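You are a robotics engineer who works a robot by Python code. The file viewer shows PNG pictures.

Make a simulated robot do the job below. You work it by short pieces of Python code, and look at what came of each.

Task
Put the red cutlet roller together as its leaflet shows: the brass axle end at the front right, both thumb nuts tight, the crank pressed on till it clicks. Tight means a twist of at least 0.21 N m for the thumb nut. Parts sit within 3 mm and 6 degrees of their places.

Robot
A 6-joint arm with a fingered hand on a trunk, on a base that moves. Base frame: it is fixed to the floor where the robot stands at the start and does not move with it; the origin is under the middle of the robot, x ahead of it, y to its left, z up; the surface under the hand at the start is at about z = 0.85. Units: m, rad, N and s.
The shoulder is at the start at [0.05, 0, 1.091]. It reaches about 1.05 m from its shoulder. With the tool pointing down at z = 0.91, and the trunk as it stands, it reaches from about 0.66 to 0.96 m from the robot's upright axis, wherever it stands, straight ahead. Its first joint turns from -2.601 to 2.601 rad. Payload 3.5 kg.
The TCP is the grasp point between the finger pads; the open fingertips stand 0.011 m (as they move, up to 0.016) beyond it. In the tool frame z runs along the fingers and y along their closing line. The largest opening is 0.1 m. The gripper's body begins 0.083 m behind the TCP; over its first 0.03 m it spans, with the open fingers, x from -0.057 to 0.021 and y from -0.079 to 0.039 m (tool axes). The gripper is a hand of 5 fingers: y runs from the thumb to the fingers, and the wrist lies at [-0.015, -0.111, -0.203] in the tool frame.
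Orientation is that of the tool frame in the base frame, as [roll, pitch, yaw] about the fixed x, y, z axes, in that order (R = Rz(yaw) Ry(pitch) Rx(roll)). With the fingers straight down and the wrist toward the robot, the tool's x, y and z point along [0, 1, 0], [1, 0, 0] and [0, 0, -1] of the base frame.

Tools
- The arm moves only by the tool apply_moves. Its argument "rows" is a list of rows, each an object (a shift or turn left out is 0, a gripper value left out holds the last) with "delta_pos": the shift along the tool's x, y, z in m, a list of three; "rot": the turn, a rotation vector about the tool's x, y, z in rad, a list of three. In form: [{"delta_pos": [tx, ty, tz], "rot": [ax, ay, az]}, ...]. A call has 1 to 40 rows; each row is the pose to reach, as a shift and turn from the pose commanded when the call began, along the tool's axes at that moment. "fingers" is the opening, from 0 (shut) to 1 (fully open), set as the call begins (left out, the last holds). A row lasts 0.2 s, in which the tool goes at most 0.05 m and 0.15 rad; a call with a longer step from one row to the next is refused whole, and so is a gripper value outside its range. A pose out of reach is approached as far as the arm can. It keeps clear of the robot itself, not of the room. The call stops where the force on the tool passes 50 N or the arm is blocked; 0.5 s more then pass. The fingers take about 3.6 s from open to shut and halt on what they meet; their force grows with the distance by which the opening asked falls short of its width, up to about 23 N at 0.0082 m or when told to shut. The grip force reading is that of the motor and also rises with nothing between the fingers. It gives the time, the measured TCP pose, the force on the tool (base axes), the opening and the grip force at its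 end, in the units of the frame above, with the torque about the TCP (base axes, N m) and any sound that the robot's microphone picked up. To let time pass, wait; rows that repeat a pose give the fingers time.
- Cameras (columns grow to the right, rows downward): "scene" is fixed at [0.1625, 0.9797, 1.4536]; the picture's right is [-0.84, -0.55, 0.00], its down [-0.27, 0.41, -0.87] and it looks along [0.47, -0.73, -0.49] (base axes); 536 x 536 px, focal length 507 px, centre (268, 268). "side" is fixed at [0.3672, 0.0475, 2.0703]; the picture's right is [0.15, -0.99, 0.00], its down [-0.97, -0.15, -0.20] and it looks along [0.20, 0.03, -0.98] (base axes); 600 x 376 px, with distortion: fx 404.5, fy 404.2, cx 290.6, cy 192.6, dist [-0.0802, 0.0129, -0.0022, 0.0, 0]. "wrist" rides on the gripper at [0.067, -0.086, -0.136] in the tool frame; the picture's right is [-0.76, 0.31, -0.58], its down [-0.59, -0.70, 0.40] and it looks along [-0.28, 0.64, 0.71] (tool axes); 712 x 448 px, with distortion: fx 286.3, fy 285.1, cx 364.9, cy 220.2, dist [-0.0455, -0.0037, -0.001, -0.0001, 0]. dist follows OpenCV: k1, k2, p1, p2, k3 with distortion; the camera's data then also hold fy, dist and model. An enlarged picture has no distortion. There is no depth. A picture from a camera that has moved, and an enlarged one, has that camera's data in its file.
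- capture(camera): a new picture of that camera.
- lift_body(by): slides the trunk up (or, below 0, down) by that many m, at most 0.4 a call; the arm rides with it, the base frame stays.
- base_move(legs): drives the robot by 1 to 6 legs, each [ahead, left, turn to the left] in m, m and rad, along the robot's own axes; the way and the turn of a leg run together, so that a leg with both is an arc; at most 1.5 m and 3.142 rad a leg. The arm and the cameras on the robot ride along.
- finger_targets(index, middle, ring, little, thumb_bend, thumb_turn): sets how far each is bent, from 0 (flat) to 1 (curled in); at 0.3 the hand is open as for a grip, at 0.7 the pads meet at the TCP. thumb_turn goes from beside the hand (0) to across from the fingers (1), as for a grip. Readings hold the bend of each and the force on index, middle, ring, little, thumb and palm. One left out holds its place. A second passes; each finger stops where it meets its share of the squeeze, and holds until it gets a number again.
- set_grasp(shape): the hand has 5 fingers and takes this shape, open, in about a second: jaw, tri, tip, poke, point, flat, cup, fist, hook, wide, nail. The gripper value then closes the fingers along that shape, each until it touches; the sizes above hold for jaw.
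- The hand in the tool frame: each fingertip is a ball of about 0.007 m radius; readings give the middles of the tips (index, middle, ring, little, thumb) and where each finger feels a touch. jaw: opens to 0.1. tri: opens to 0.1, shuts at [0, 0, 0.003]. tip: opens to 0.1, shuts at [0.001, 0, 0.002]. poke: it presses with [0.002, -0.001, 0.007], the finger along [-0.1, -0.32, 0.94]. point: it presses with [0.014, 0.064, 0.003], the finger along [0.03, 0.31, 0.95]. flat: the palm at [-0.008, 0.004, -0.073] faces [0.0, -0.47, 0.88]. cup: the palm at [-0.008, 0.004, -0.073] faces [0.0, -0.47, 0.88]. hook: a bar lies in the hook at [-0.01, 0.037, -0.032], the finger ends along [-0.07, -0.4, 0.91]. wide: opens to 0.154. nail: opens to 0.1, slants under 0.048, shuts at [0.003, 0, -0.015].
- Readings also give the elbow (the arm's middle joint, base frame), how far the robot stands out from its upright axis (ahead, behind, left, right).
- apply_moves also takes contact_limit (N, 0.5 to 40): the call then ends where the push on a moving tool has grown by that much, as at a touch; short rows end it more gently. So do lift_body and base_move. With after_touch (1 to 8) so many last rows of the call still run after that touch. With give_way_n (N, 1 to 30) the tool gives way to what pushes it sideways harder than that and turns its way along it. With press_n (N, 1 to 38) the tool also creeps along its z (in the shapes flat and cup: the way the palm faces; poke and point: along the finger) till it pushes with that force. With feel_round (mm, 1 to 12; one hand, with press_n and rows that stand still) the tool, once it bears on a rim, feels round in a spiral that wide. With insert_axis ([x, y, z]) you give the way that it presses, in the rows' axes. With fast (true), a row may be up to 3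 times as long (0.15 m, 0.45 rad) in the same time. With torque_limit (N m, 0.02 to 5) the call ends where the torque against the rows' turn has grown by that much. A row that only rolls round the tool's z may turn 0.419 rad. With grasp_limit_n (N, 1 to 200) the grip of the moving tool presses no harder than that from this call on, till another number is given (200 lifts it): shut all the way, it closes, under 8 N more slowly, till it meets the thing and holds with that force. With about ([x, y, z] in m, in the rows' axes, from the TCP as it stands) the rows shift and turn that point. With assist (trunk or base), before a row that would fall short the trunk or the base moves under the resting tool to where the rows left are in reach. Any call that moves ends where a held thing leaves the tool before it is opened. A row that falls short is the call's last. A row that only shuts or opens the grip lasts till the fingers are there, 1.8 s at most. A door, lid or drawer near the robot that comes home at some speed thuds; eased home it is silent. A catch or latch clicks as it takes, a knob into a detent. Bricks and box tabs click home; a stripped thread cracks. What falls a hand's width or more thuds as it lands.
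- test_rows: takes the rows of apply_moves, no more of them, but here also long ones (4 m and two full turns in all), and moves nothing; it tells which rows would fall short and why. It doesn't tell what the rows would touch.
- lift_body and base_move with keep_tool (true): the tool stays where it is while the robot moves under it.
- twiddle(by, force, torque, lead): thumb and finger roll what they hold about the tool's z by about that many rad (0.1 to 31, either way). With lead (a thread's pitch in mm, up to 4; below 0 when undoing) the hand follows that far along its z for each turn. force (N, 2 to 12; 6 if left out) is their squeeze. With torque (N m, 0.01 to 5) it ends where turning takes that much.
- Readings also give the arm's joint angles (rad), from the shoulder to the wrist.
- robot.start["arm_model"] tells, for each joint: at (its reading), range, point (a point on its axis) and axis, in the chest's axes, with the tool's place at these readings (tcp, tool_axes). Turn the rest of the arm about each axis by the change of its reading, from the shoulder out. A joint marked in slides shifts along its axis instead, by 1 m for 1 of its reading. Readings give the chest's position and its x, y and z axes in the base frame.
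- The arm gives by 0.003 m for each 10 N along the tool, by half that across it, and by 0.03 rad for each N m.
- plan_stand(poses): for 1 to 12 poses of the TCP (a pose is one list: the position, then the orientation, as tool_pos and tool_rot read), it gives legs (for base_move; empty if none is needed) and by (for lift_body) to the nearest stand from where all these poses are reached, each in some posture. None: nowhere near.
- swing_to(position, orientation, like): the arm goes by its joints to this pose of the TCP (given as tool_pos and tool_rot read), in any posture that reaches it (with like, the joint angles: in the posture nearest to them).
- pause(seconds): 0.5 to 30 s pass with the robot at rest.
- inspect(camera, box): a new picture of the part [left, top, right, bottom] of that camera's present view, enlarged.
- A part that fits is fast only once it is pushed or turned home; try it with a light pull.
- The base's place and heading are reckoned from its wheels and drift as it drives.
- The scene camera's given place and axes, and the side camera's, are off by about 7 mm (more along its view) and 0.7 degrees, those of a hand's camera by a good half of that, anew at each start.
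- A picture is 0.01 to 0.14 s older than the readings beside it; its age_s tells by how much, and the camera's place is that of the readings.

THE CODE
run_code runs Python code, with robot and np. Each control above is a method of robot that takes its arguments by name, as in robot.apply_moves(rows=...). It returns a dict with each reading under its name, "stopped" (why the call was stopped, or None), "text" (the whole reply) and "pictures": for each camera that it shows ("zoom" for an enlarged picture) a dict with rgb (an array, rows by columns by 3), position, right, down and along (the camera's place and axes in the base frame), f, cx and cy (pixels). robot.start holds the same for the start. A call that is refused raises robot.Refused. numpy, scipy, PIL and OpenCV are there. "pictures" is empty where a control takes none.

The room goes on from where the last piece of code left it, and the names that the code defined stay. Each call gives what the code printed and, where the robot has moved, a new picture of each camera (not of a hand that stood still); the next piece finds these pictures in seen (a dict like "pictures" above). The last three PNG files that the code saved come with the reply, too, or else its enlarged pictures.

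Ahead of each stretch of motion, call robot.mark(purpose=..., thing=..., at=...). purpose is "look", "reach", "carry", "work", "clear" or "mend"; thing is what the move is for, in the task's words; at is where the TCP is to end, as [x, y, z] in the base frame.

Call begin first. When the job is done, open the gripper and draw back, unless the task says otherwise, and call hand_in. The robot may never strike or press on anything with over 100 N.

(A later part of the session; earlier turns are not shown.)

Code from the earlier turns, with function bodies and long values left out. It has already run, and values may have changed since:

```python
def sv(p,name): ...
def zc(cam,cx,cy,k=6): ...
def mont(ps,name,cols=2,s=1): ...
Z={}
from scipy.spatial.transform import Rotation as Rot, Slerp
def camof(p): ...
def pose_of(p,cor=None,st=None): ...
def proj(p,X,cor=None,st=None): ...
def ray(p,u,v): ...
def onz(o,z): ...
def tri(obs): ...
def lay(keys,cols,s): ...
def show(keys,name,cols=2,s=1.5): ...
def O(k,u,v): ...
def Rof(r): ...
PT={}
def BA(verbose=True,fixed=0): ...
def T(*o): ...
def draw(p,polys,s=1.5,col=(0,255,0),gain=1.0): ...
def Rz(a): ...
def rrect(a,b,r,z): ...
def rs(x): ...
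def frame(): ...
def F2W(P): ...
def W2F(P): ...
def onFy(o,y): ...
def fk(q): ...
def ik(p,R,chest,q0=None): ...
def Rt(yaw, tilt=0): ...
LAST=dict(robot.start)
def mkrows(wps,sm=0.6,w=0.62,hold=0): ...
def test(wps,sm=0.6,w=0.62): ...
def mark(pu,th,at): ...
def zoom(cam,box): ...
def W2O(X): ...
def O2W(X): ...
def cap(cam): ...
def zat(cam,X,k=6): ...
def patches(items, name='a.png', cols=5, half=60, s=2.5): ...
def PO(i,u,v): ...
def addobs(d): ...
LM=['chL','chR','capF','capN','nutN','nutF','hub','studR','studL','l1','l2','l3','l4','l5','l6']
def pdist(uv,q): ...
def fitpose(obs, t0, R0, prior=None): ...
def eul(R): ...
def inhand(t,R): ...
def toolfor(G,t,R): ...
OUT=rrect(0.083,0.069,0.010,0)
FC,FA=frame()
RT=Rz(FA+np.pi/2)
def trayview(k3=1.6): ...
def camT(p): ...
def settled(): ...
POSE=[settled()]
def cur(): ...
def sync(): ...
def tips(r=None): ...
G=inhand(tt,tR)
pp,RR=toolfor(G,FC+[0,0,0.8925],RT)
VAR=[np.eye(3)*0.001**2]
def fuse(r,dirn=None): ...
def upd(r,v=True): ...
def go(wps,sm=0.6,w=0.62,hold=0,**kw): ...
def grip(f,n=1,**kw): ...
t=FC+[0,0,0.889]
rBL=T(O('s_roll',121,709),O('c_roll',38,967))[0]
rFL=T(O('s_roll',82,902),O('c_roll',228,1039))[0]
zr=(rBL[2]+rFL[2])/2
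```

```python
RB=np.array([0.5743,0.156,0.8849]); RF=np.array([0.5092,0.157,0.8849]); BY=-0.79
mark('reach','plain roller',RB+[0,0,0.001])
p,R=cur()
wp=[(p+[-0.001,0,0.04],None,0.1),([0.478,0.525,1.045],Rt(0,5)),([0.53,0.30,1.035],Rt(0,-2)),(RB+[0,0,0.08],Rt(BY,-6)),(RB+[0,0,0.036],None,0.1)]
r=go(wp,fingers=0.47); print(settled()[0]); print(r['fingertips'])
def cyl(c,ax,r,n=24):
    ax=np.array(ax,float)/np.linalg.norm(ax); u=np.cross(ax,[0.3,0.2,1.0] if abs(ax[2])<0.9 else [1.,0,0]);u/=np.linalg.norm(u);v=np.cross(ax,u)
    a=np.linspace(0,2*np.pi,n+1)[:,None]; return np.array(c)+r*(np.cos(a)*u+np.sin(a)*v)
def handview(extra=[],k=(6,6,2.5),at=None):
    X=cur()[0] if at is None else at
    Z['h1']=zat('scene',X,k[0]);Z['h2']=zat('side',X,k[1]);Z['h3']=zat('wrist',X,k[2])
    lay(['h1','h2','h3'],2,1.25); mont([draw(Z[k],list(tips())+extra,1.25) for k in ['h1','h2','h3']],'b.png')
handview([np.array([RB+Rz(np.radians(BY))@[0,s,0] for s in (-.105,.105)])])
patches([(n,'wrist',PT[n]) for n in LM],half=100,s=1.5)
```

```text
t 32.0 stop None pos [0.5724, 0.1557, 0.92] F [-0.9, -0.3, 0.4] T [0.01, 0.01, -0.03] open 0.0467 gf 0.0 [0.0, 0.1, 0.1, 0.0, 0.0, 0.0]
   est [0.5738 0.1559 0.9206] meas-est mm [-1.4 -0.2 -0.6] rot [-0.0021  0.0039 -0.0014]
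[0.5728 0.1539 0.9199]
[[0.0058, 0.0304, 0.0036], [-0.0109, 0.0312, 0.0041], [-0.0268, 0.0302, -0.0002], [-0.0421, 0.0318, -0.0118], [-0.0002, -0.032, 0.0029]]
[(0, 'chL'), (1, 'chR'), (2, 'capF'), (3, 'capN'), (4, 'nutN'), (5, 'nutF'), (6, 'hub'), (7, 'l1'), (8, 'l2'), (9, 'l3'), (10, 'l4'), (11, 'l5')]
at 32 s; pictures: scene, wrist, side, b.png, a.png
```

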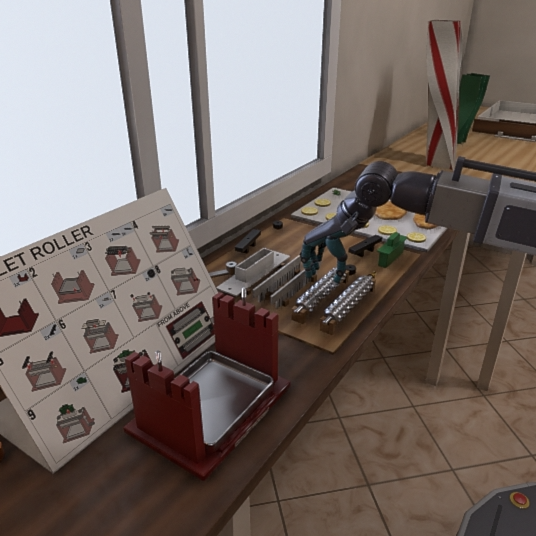

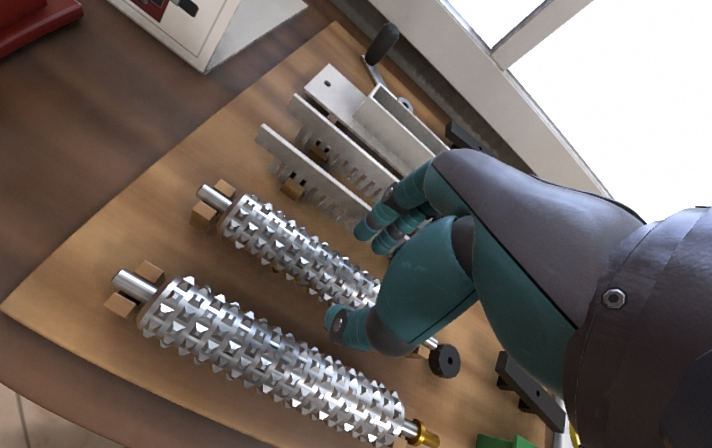

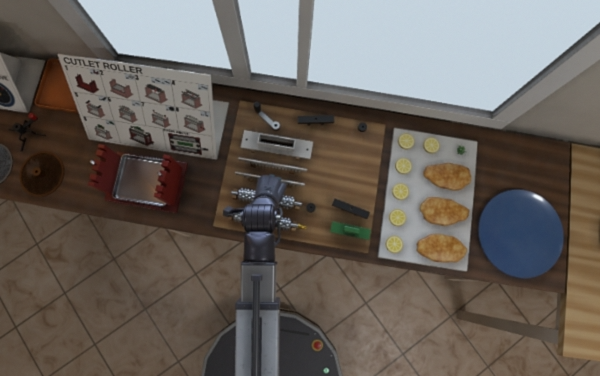

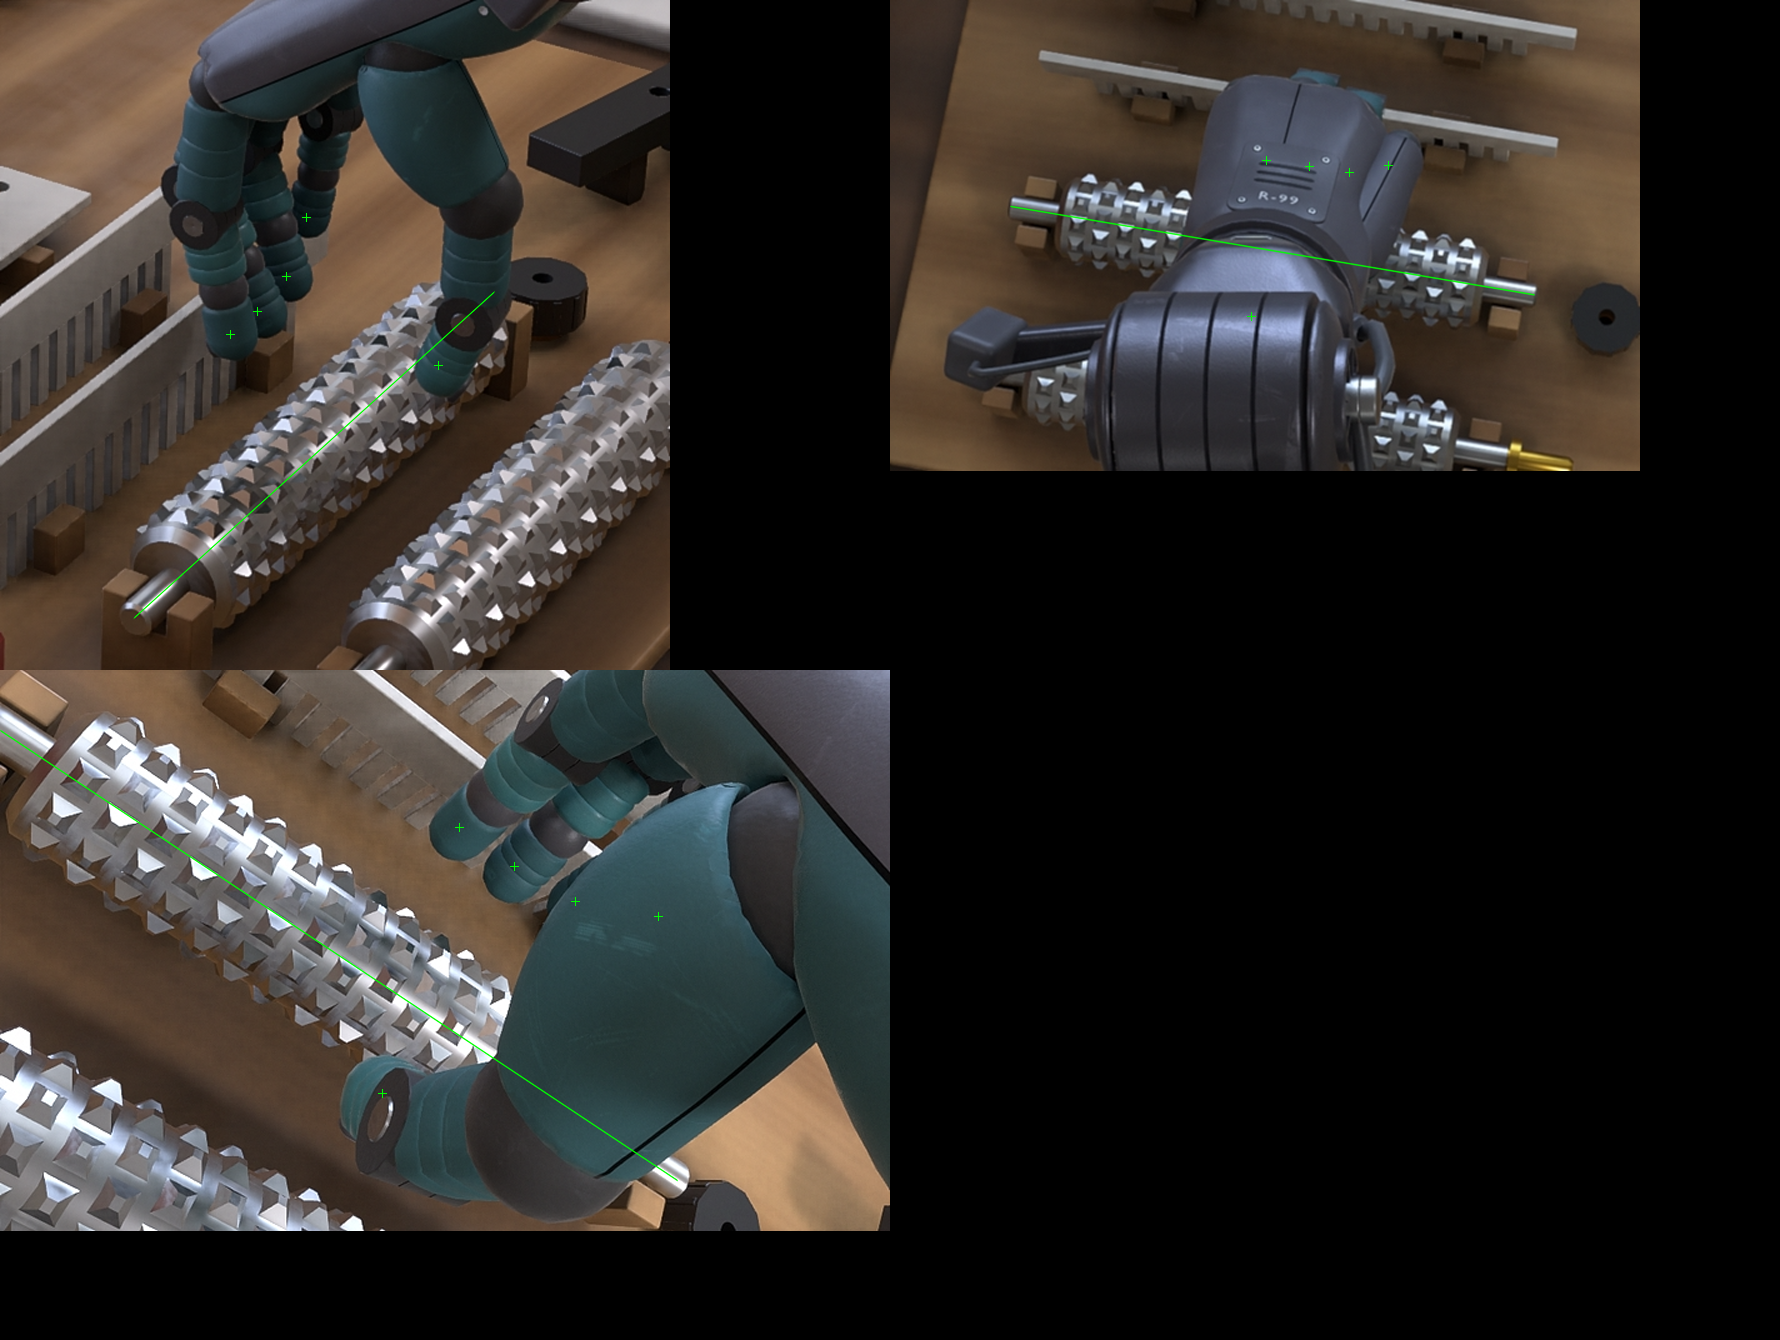

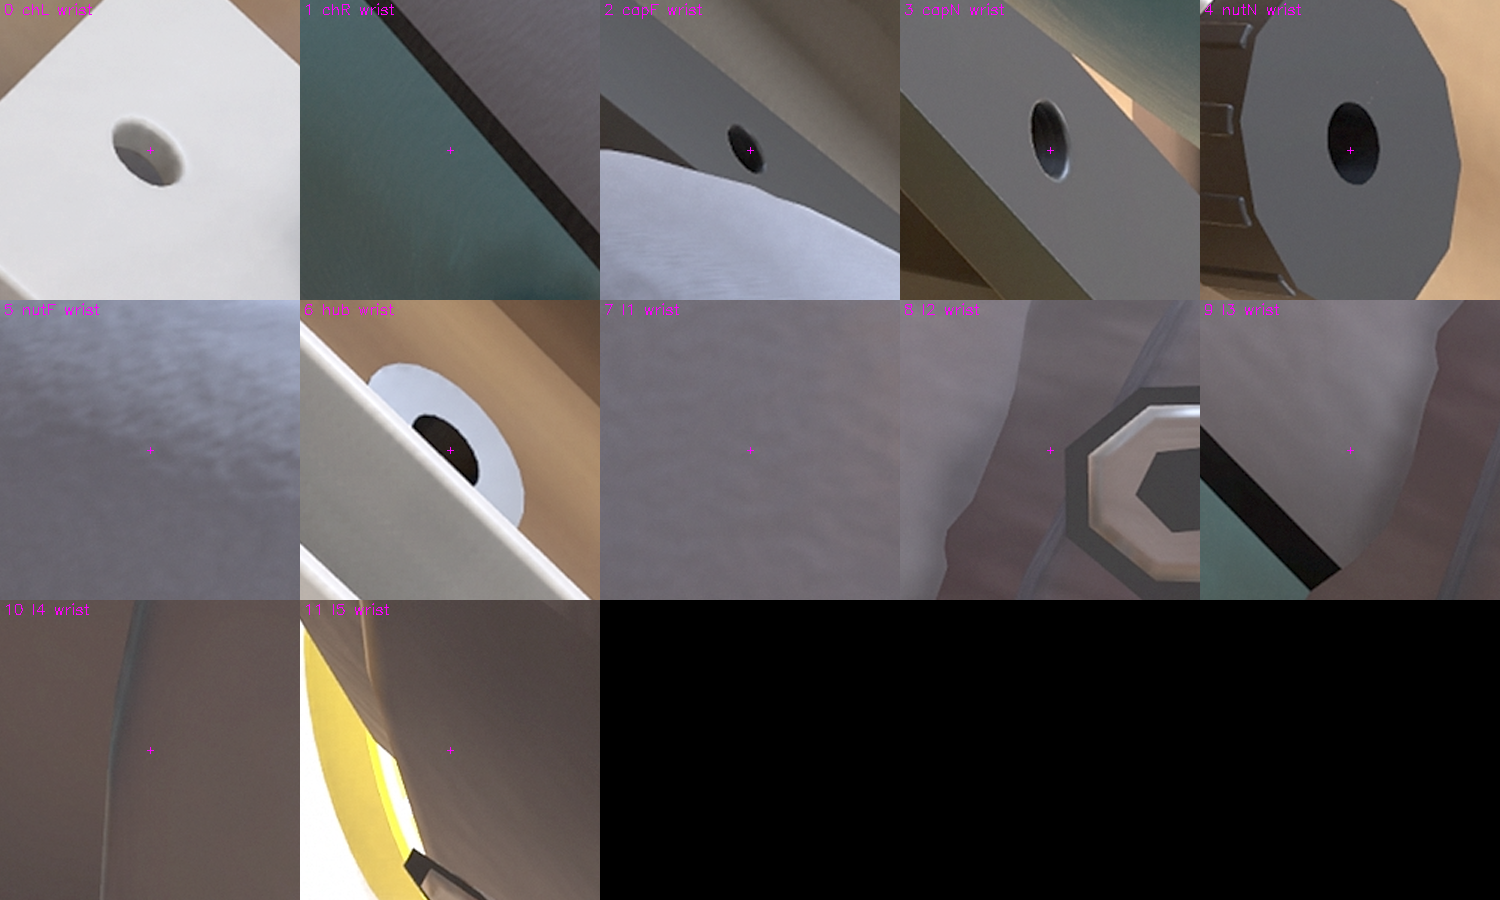

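```python
addobs({0:(148.5,151),2:(747,149),3:(1051,140.5),4:(1353.5,143)})
r=go([(RB+[0.001,0.001,0.0015],Rt(BY,-6),0.06)],sm=0.4)
r=grip(0.0); print(r['fingertips'])
if r['grasp_force']<18: r=grip(0.0)
handview([np.array([RB+Rz(np.radians(BY))@[0,s,0] for s in (-.105,.105)])],k=(6,6,1.8))
```

```text
t 33.3 stop None pos [0.5747, 0.1573, 0.884] F [0.5, 0.4, -0.4] T [-0.02, 0.02, -0.04] open 0.0467 gf 0.0 [0.0, 0.1, 0.0, 0.1, 0.0, 0.0]
   est [0.5752 0.1571 0.8857] meas-est mm [-0.5  0.2 -1.7] rot [-0.0021  0.0039 -0.0014]
t 35.0 stop None pos [0.5746, 0.1573, 0.8842] F [1.1, 0.9, 0.4] T [0.01, 0.05, 0.12] open 0.0285 gf 23.2 [11.3, 6.3, 3.5, 0.1, 21.0, 0.0]
   + mean force : [0.26, 0.1, 0.35]
   + touch : [[0.006, 0.0172, 0.0041], [-0.0108, 0.0173, 0.0039], [-0.0277, 0.0161, 0.0009], None, [-0.0002, -0.0184, 0.0021]]
   est [0.5751 0.1571 0.8854] meas-est mm [-0.5  0.2 -1.2] rot [-0.0058  0.0051 -0.0034]
[[0.006, 0.021, 0.0037], [-0.0112, 0.0227, 0.0043], [-0.0282, 0.0212, -0.0003], [-0.0413, 0.0207, -0.0105], [0.0, -0.0226, 0.0029]]
at 35 s; pictures: scene, wrist, side, b.png
```

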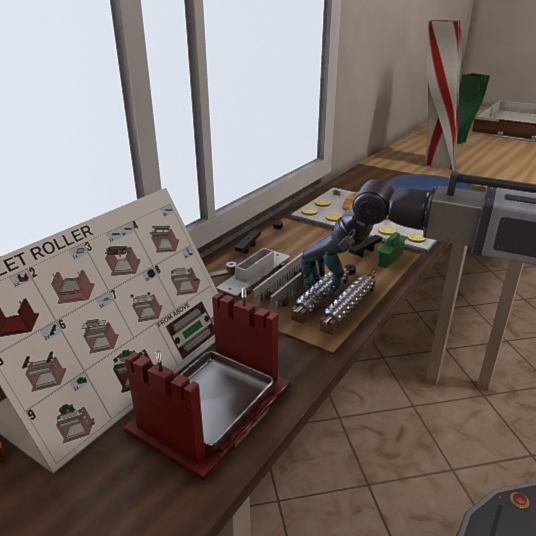

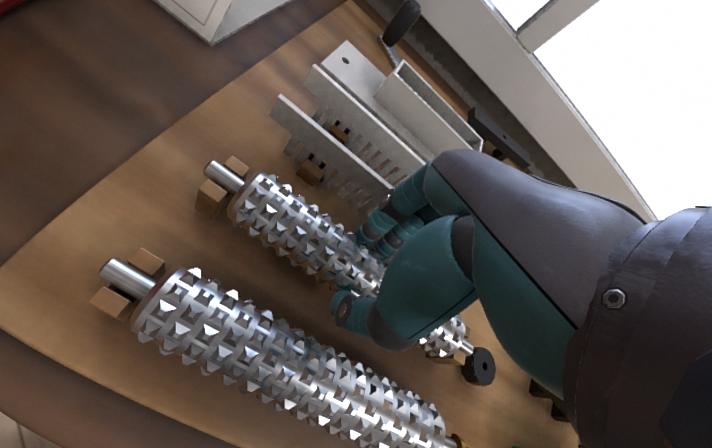

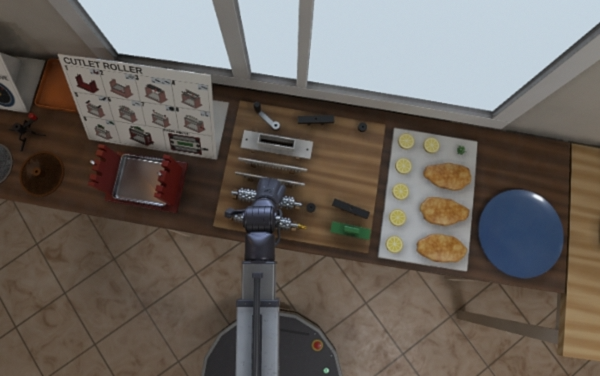

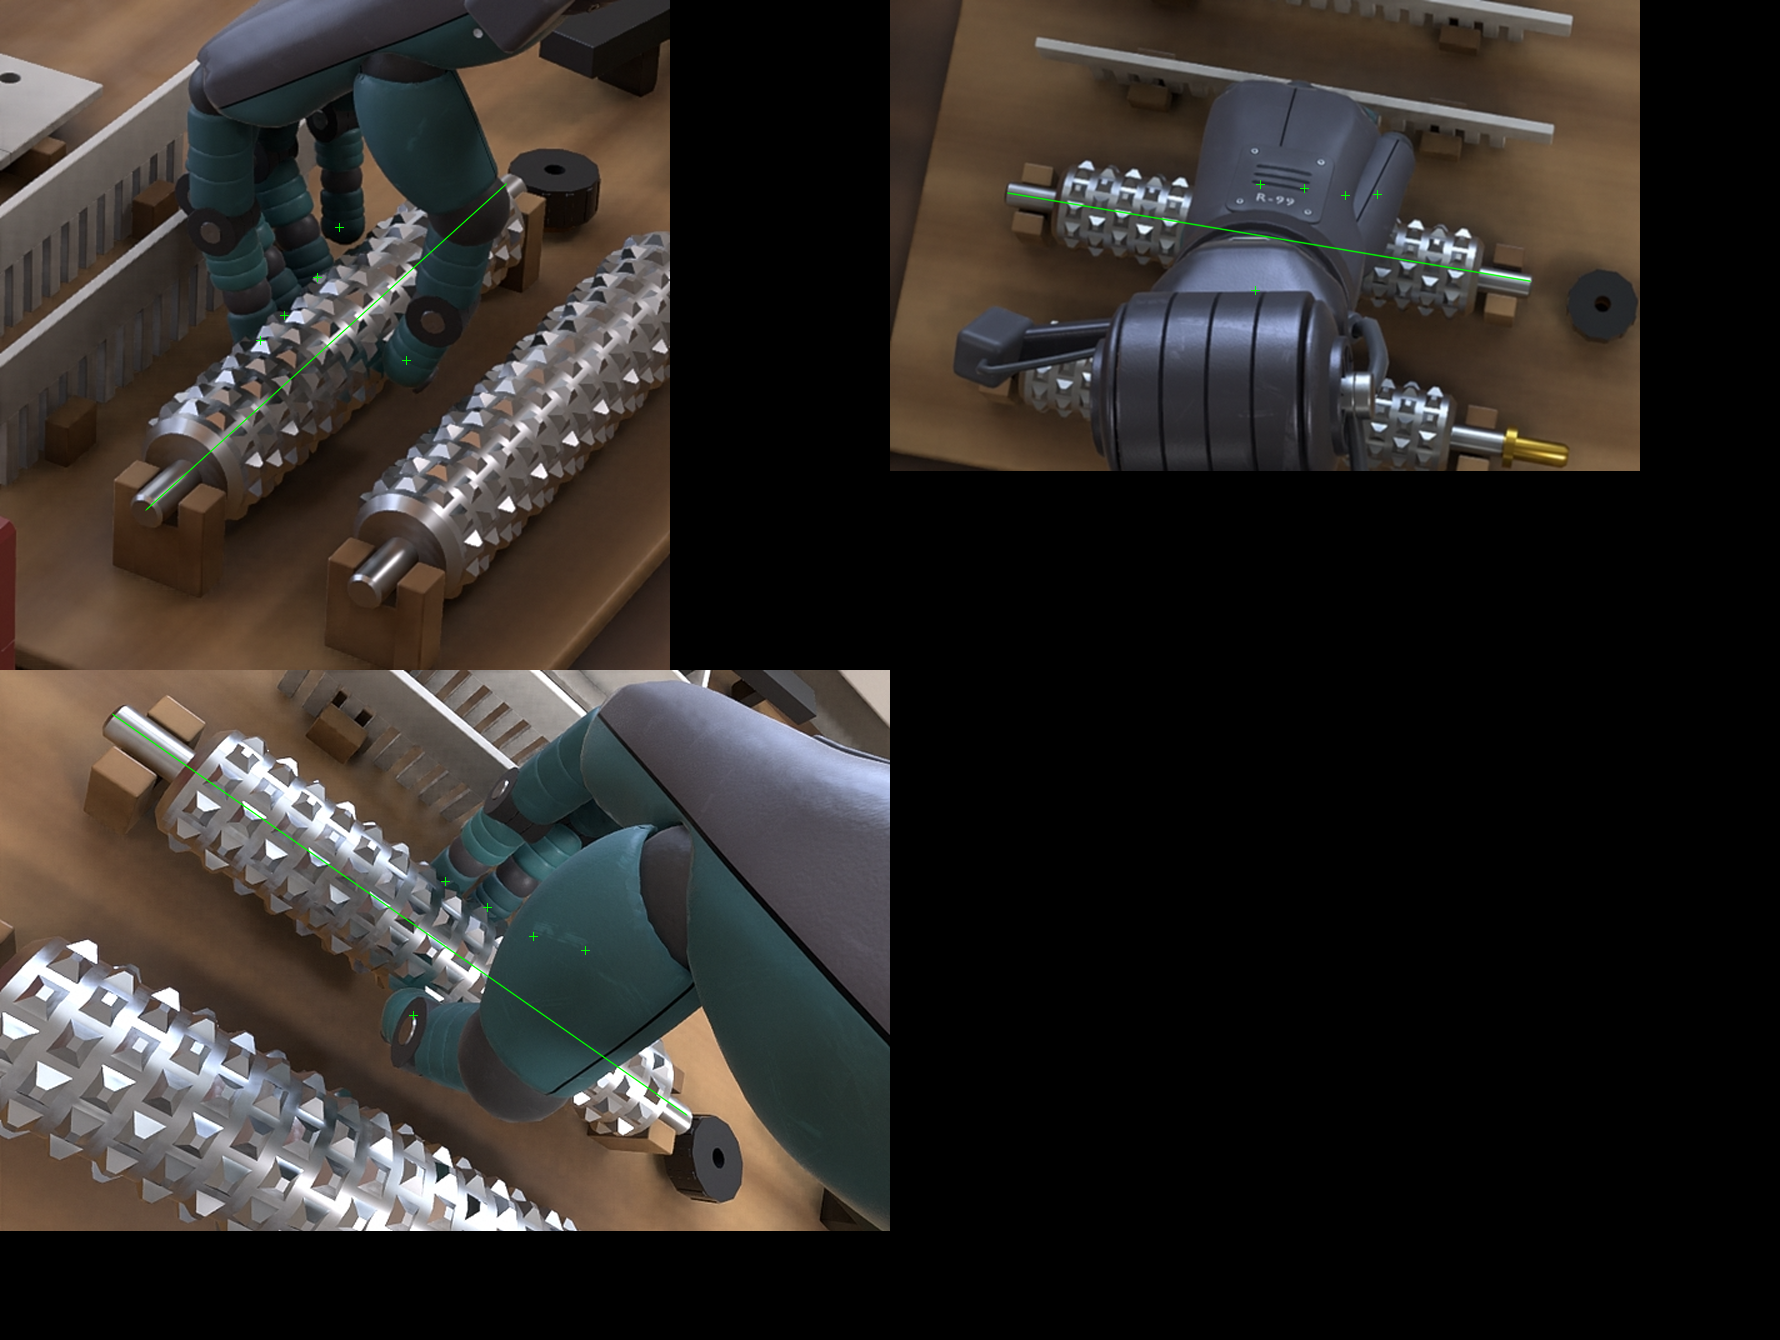

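```python
mark('carry','plain roller',F2W([0.021,0,0.976]))
G=inhand(RB,Rz(np.radians(BY)))
p,R=cur()
r=go([(p+[0,0,0.03],None,0.06),([0.58,0.19,1.04],None,0.17),([0.587,0.33,1.088],Rt(1,-3),0.17),(F2W([0.021,0.001,1.085]),Rt(3,0),0.17),(F2W([0.021,0.001,1.045]),None,0.07)],sm=0.7)
print(r['fingertips'])
def held():
    p,Rh=cur(); return p+Rh@G[0],Rh@G[1]
def heldview(model,k=(3.6,5,1.5),name='b.png'):
    t,R=held(); Z['h1']=zat('scene',t,k[0]);Z['h2']=zat('side',t,k[1]);Z['h3']=zat('wrist',t,k[2])
    lay(['h1','h2','h3'],2,1.25); mont([draw(Z[k],[np.atleast_2d(m)@R.T+t for m in model],1.25) for k in ['h1','h2','h3']],name)
def endview(pts,cams=('scene','side'),half=90,s=2.2,cols=4):
    t,R=held(); patches([(str(i),c,t+R@np.array(m,float)) for c in cams for i,m in enumerate(pts)],half=half,s=s,cols=cols)
EL,ER=np.array([0,0.105,0]),np.array([0,-0.105,0])
endview([EL,ER],('scene','side','wrist'))
```

```text
t 40.2 stop None pos [0.594, 0.5312, 1.0453] F [0.7, -0.5, -3.3] T [-0.04, 0.01, -0.02] open 0.0275 gf 23.3 [10.8, 7.1, 3.7, 0.0, 21.8, 0.0]
   + touch : [[0.006, 0.0172, 0.0038], [-0.0105, 0.0172, 0.0042], [-0.0272, 0.0165, 0.0009], None, [-0.0001, -0.018, 0.0018]]
   est [0.5939 0.5315 1.0451] meas-est mm [ 0.1 -0.3  0.2] rot [-0.0006  0.004   0.0062]
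[[0.0056, 0.0225, 0.0029], [-0.0112, 0.0227, 0.0043], [-0.0271, 0.0215, 0.0009], [-0.0425, 0.0193, -0.0102], [0.0, -0.0226, 0.0029]]
[(0, '0'), (1, '1'), (2, '0'), (3, '1'), (4, '0'), (5, '1')]
at 40 s; pictures: scene, wrist, side, a.png
```

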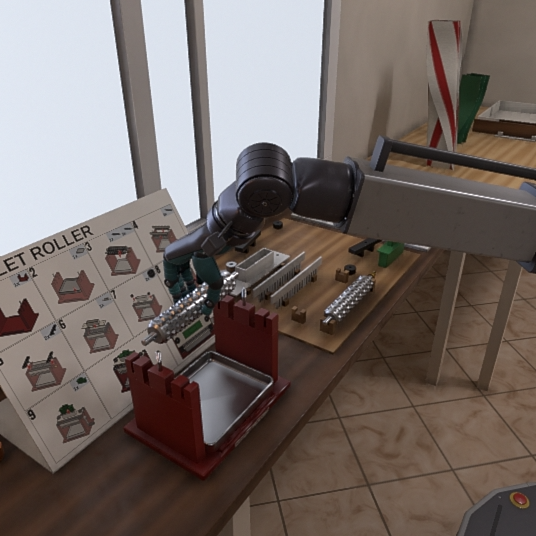

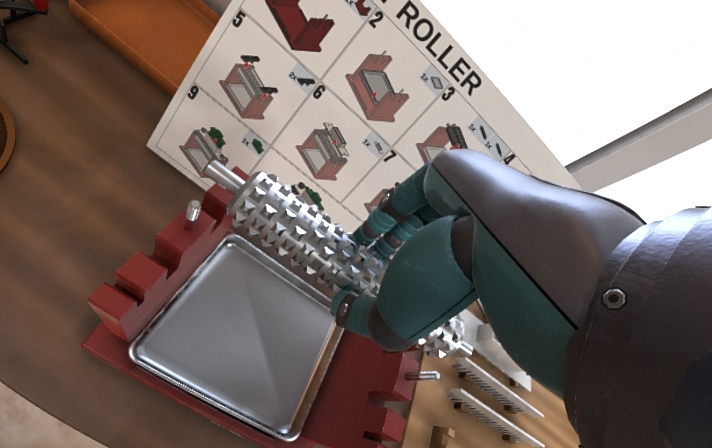

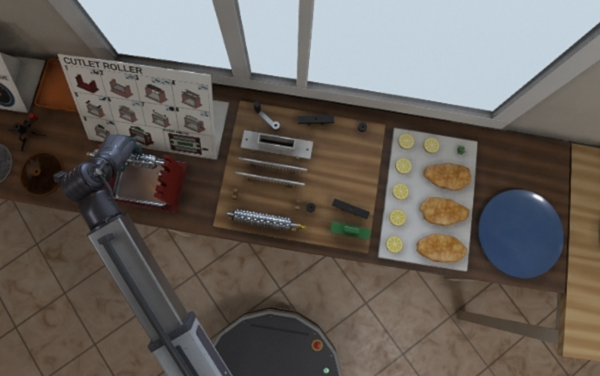

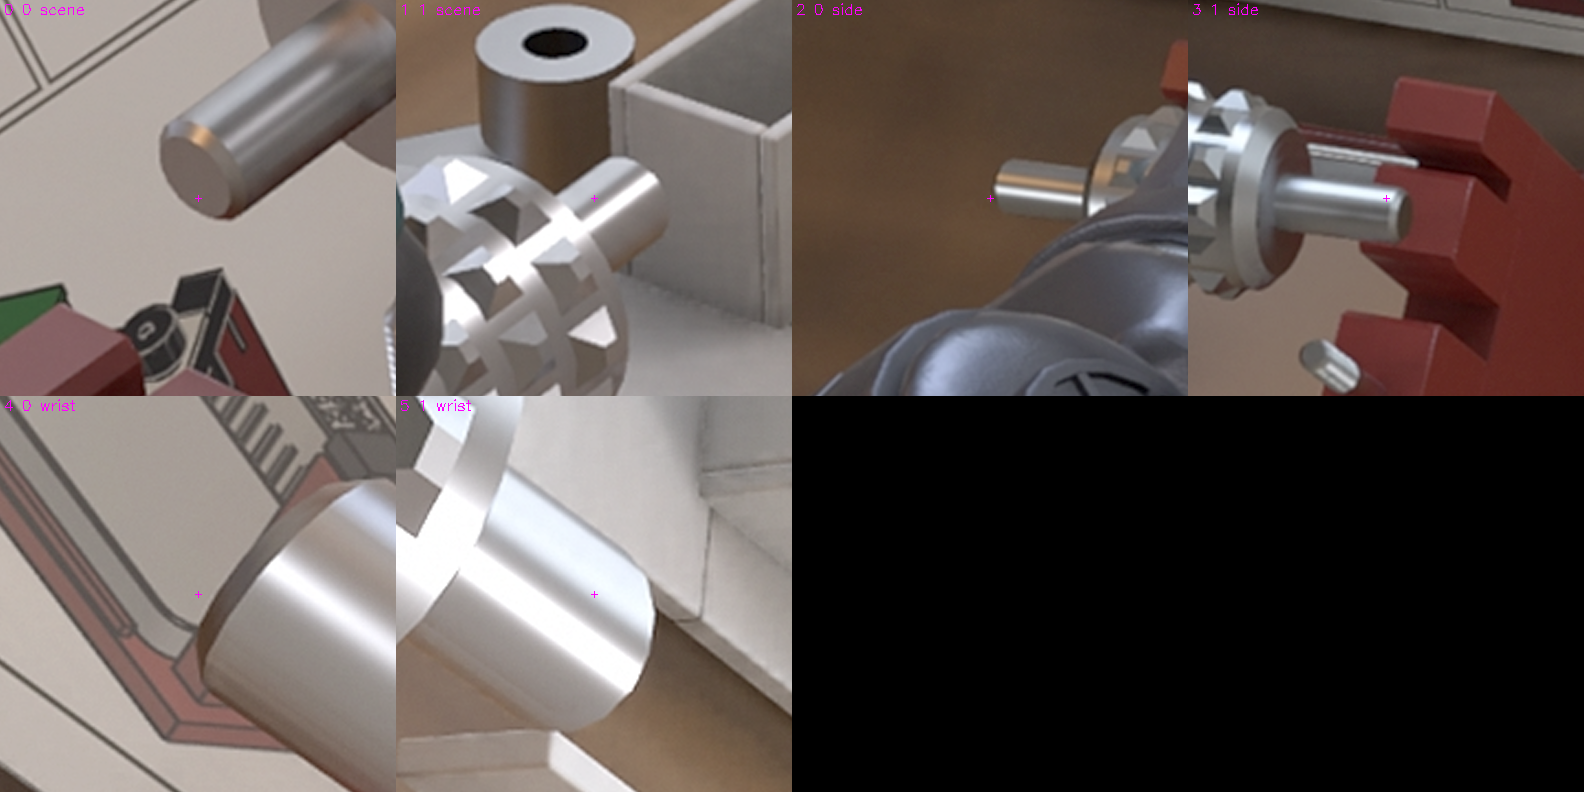

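```python
def refit(ob,prior=None):
    global G
    t,R=fitpose(ob,*held(),prior); G=inhand(t,R); print('part in frame',W2F(t),eul(Rz(-FA)@R)); return t,R
t,R=refit([(EL,PO(0,192,176)),(ER,PO(1,638,194)),(EL,PO(2,1002,185.5)),(ER,PO(3,1402,214))])
def align(R,ax,to):
    a=R@ax; v=np.cross(a,to); s=np.linalg.norm(v); return Rot.from_rotvec(v/s*np.arctan2(s,a@to)).as_matrix()@R if s>1e-9 else R
YF=Rz(FA)@[0,1,0]; RT=align(R,np.array([0,1.,0]),YF)
r=go([(*toolfor(G,F2W([0.021,0,1.021]),RT),0.04)],sm=0.4)
endview([EL,ER]); print(W2F(held()[0]))
```

```text
res mm [ 0.4 -0.5 -0.7  0.2  0.7  0.1 -0.8  0.4]
part in frame [ 0.0203 -0.0027  1.0446] [ 0.0674 -5.9122  1.9139]
t 41.5 stop None pos [0.5952, 0.5327, 1.0219] F [-0.4, -0.3, -2.7] T [0.01, -0.01, -0.01] open 0.0275 gf 22.6 [10.8, 7.1, 3.8, 0.1, 21.9, 0.0]
   + touch : [[0.0054, 0.0163, 0.0034], [-0.0104, 0.0168, 0.0039], [-0.0272, 0.0152, 0.0008], None, [0.0001, -0.0181, 0.0025]]
   est [0.5949 0.5339 1.0215] meas-est mm [ 0.3 -1.2  0.4] rot [-0.0006  0.0006  0.0017]
[(0, '0'), (1, '1'), (2, '0'), (3, '1')]
[ 0.0211 -0.0003  1.0211]
at 42 s; pictures: scene, wrist, side, a.png
```

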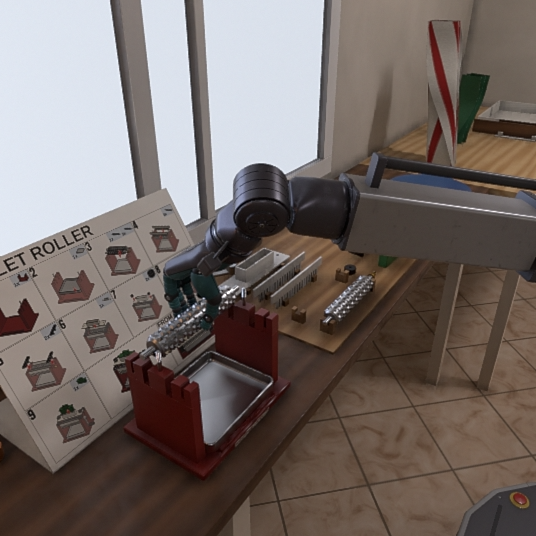

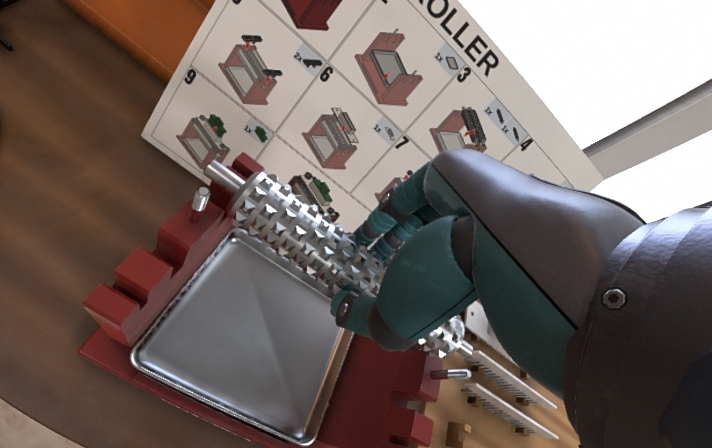

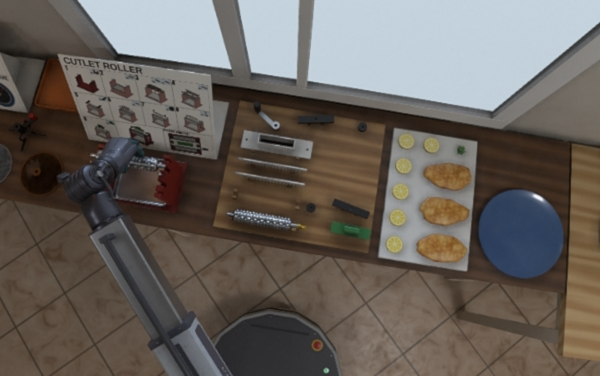

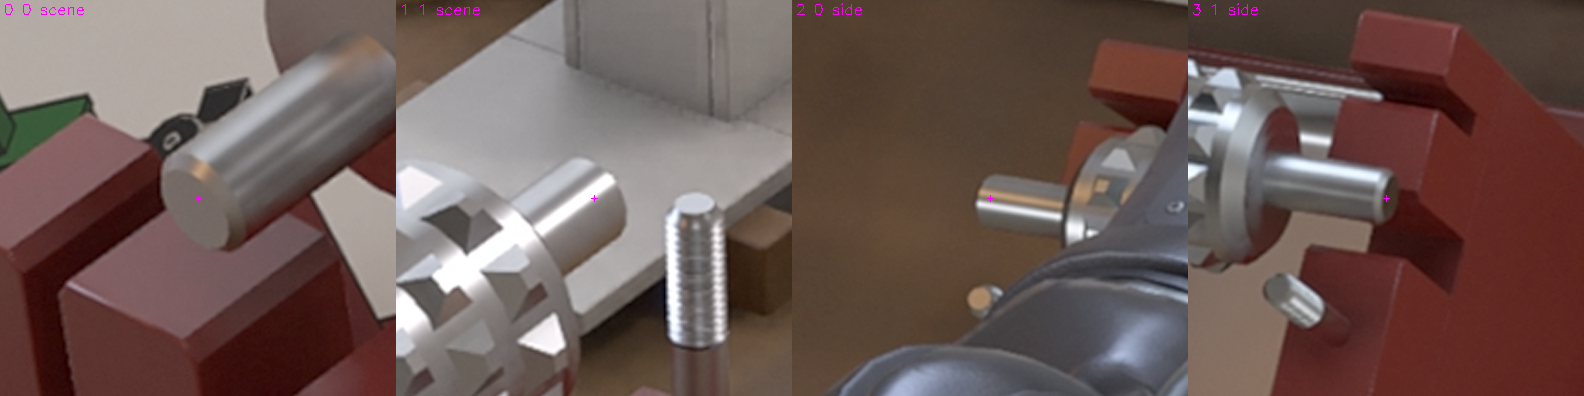

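```python
t,R=refit([(EL,PO(0,196,205)),(ER,PO(1,595,197)),(EL,PO(2,984,201)),(ER,PO(3,1388,196))])
RT=align(R,np.array([0,1.,0]),YF)
r=go([(*toolfor(G,F2W([0.021,0,1.017]),RT),0.02),(*toolfor(G,F2W([0.021,0,0.982]),RT),0.025),(*toolfor(G,F2W([0.021,0,0.9735]),RT),0.012)],sm=0.1,contact_limit=6)
endview([EL,ER]); print(W2F(held()[0]))
```

```text
res mm [ 0.4 -0.4 -0.4  0.2  0.5 -0.  -0.6  0.2]
part in frame [0.0208 0.0001 1.0212] [ 0.0665 -5.8869  0.2076]
t 44.3 stop None pos [0.5941, 0.532, 0.9762] F [-1.4, 1.7, 1.8] T [0.03, 0.02, 0.03] open 0.0282 gf 22.9 [11.2, 7.4, 3.4, 0.1, 22.5, 0.1]
   + touch : [[0.0058, 0.0179, 0.0038], [-0.0109, 0.0176, 0.0038], [-0.0268, 0.0164, 0.001], None, [-0.0003, -0.0176, 0.0024]]
   est [0.5949 0.5335 0.9743] meas-est mm [-0.8 -1.5  1.9] rot [-0.0015  0.0036 -0.0023]
[(0, '0'), (1, '1'), (2, '0'), (3, '1')]
[ 0.0208 -0.0003  0.9739]
at 44 s; pictures: scene, wrist, side, a.png
```

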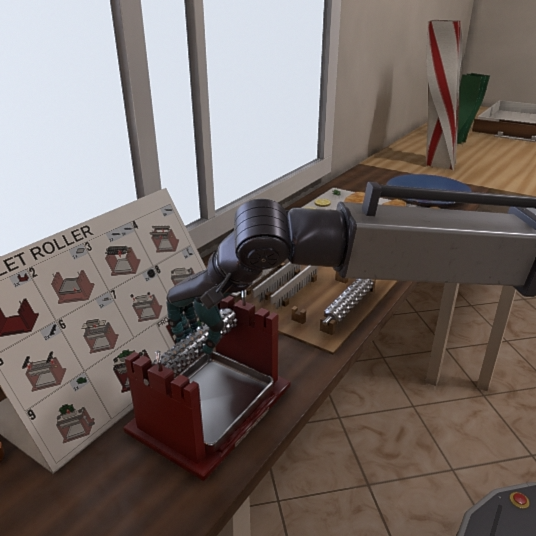

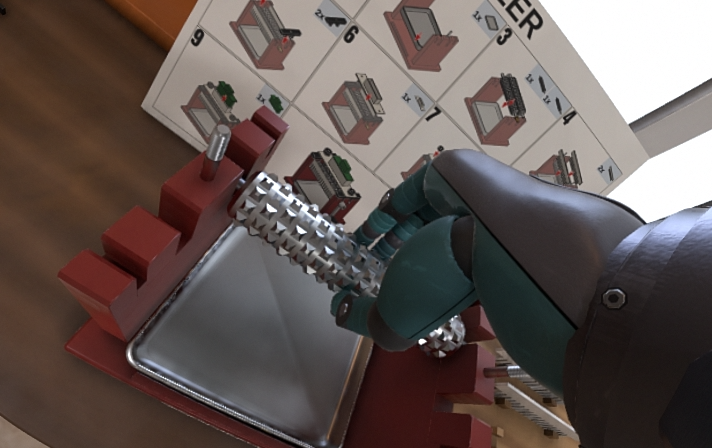

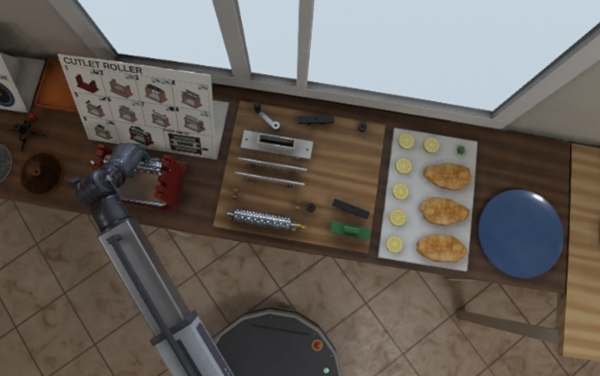

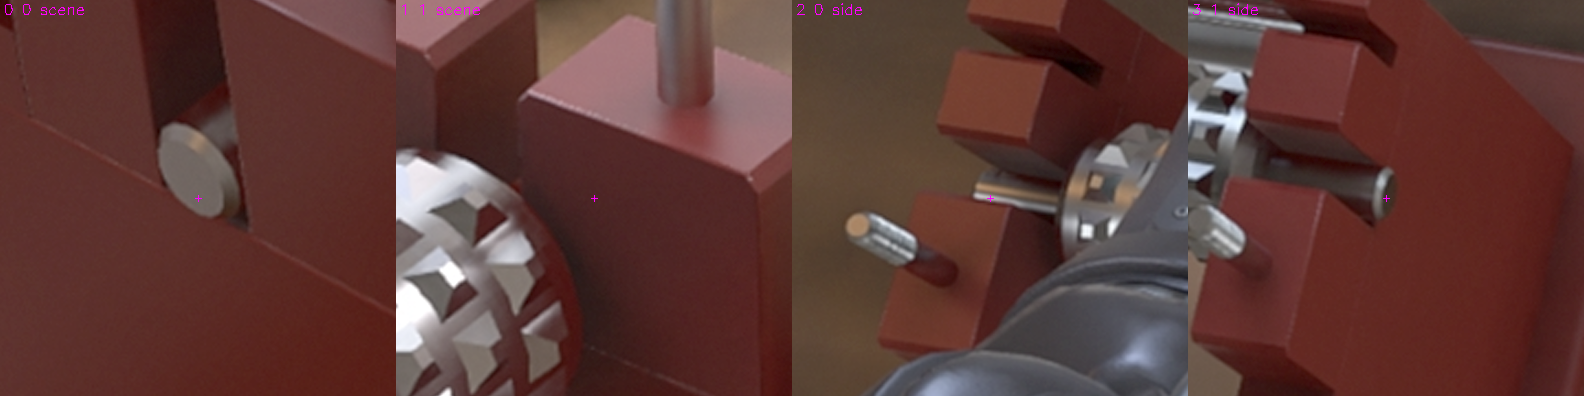

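```python
p,R=cur(); mark('clear','plain roller',p+[0,0,0.09])
r=grip(0.45)
mark('reach','roller with the brass axle end',RF+[0,0,0.003])
g=RF+[0.001,0.0,0.004]
wp=[(p+[0,0,0.04],None,0.1),([0.585,0.52,1.075],None),([0.54,0.30,1.06],Rt(0,-6)),(g+[0,0,0.08],Rt(BY,-10)),(g+[0,0,0.03],None,0.12),(g,None,0.06)]
test(wp)
r=go(wp,fingers=0.47)
handview([np.array([RF+Rz(np.radians(BY))@[0,s,0] for s in (-.105,.105)])],k=(6,6,1.8))
```

```text
t 46.5 stop None pos [0.5941, 0.5322, 0.9763] F [-0.2, 0.3, 0.1] T [0.0, 0.01, -0.01] open 0.0466 gf 0.0 [0.0, 0.0, 0.0, 0.0, 0.1, 0.1]
   + mean force : [0.18, 0.12, -0.3]
   est [0.5948 0.5333 0.9746] meas-est mm [-0.7 -1.1  1.7] rot [-0.0003  0.0011 -0.0019]
22 every row is in reach
fingertips at the last pose, as now bent (base frame): [[0.539, 0.163, 0.879], [0.539, 0.146, 0.879], [0.539, 0.129, 0.882], [0.542, 0.115, 0.894], [0.479, 0.158, 0.89]]
t 51.4 stop None pos [0.5106, 0.1566, 0.8883] F [-0.3, 0.5, 0.4] T [0.0, 0.01, 0.01] open 0.0479 gf 0.1 [0.0, 0.0, 0.0, 0.0, 0.0, 0.1]
   est [0.5103 0.1569 0.8888] meas-est mm [ 0.3 -0.3 -0.5] rot [-0.0049  0.0054 -0.004 ]
at 51 s; pictures: scene, wrist, side, b.png
```

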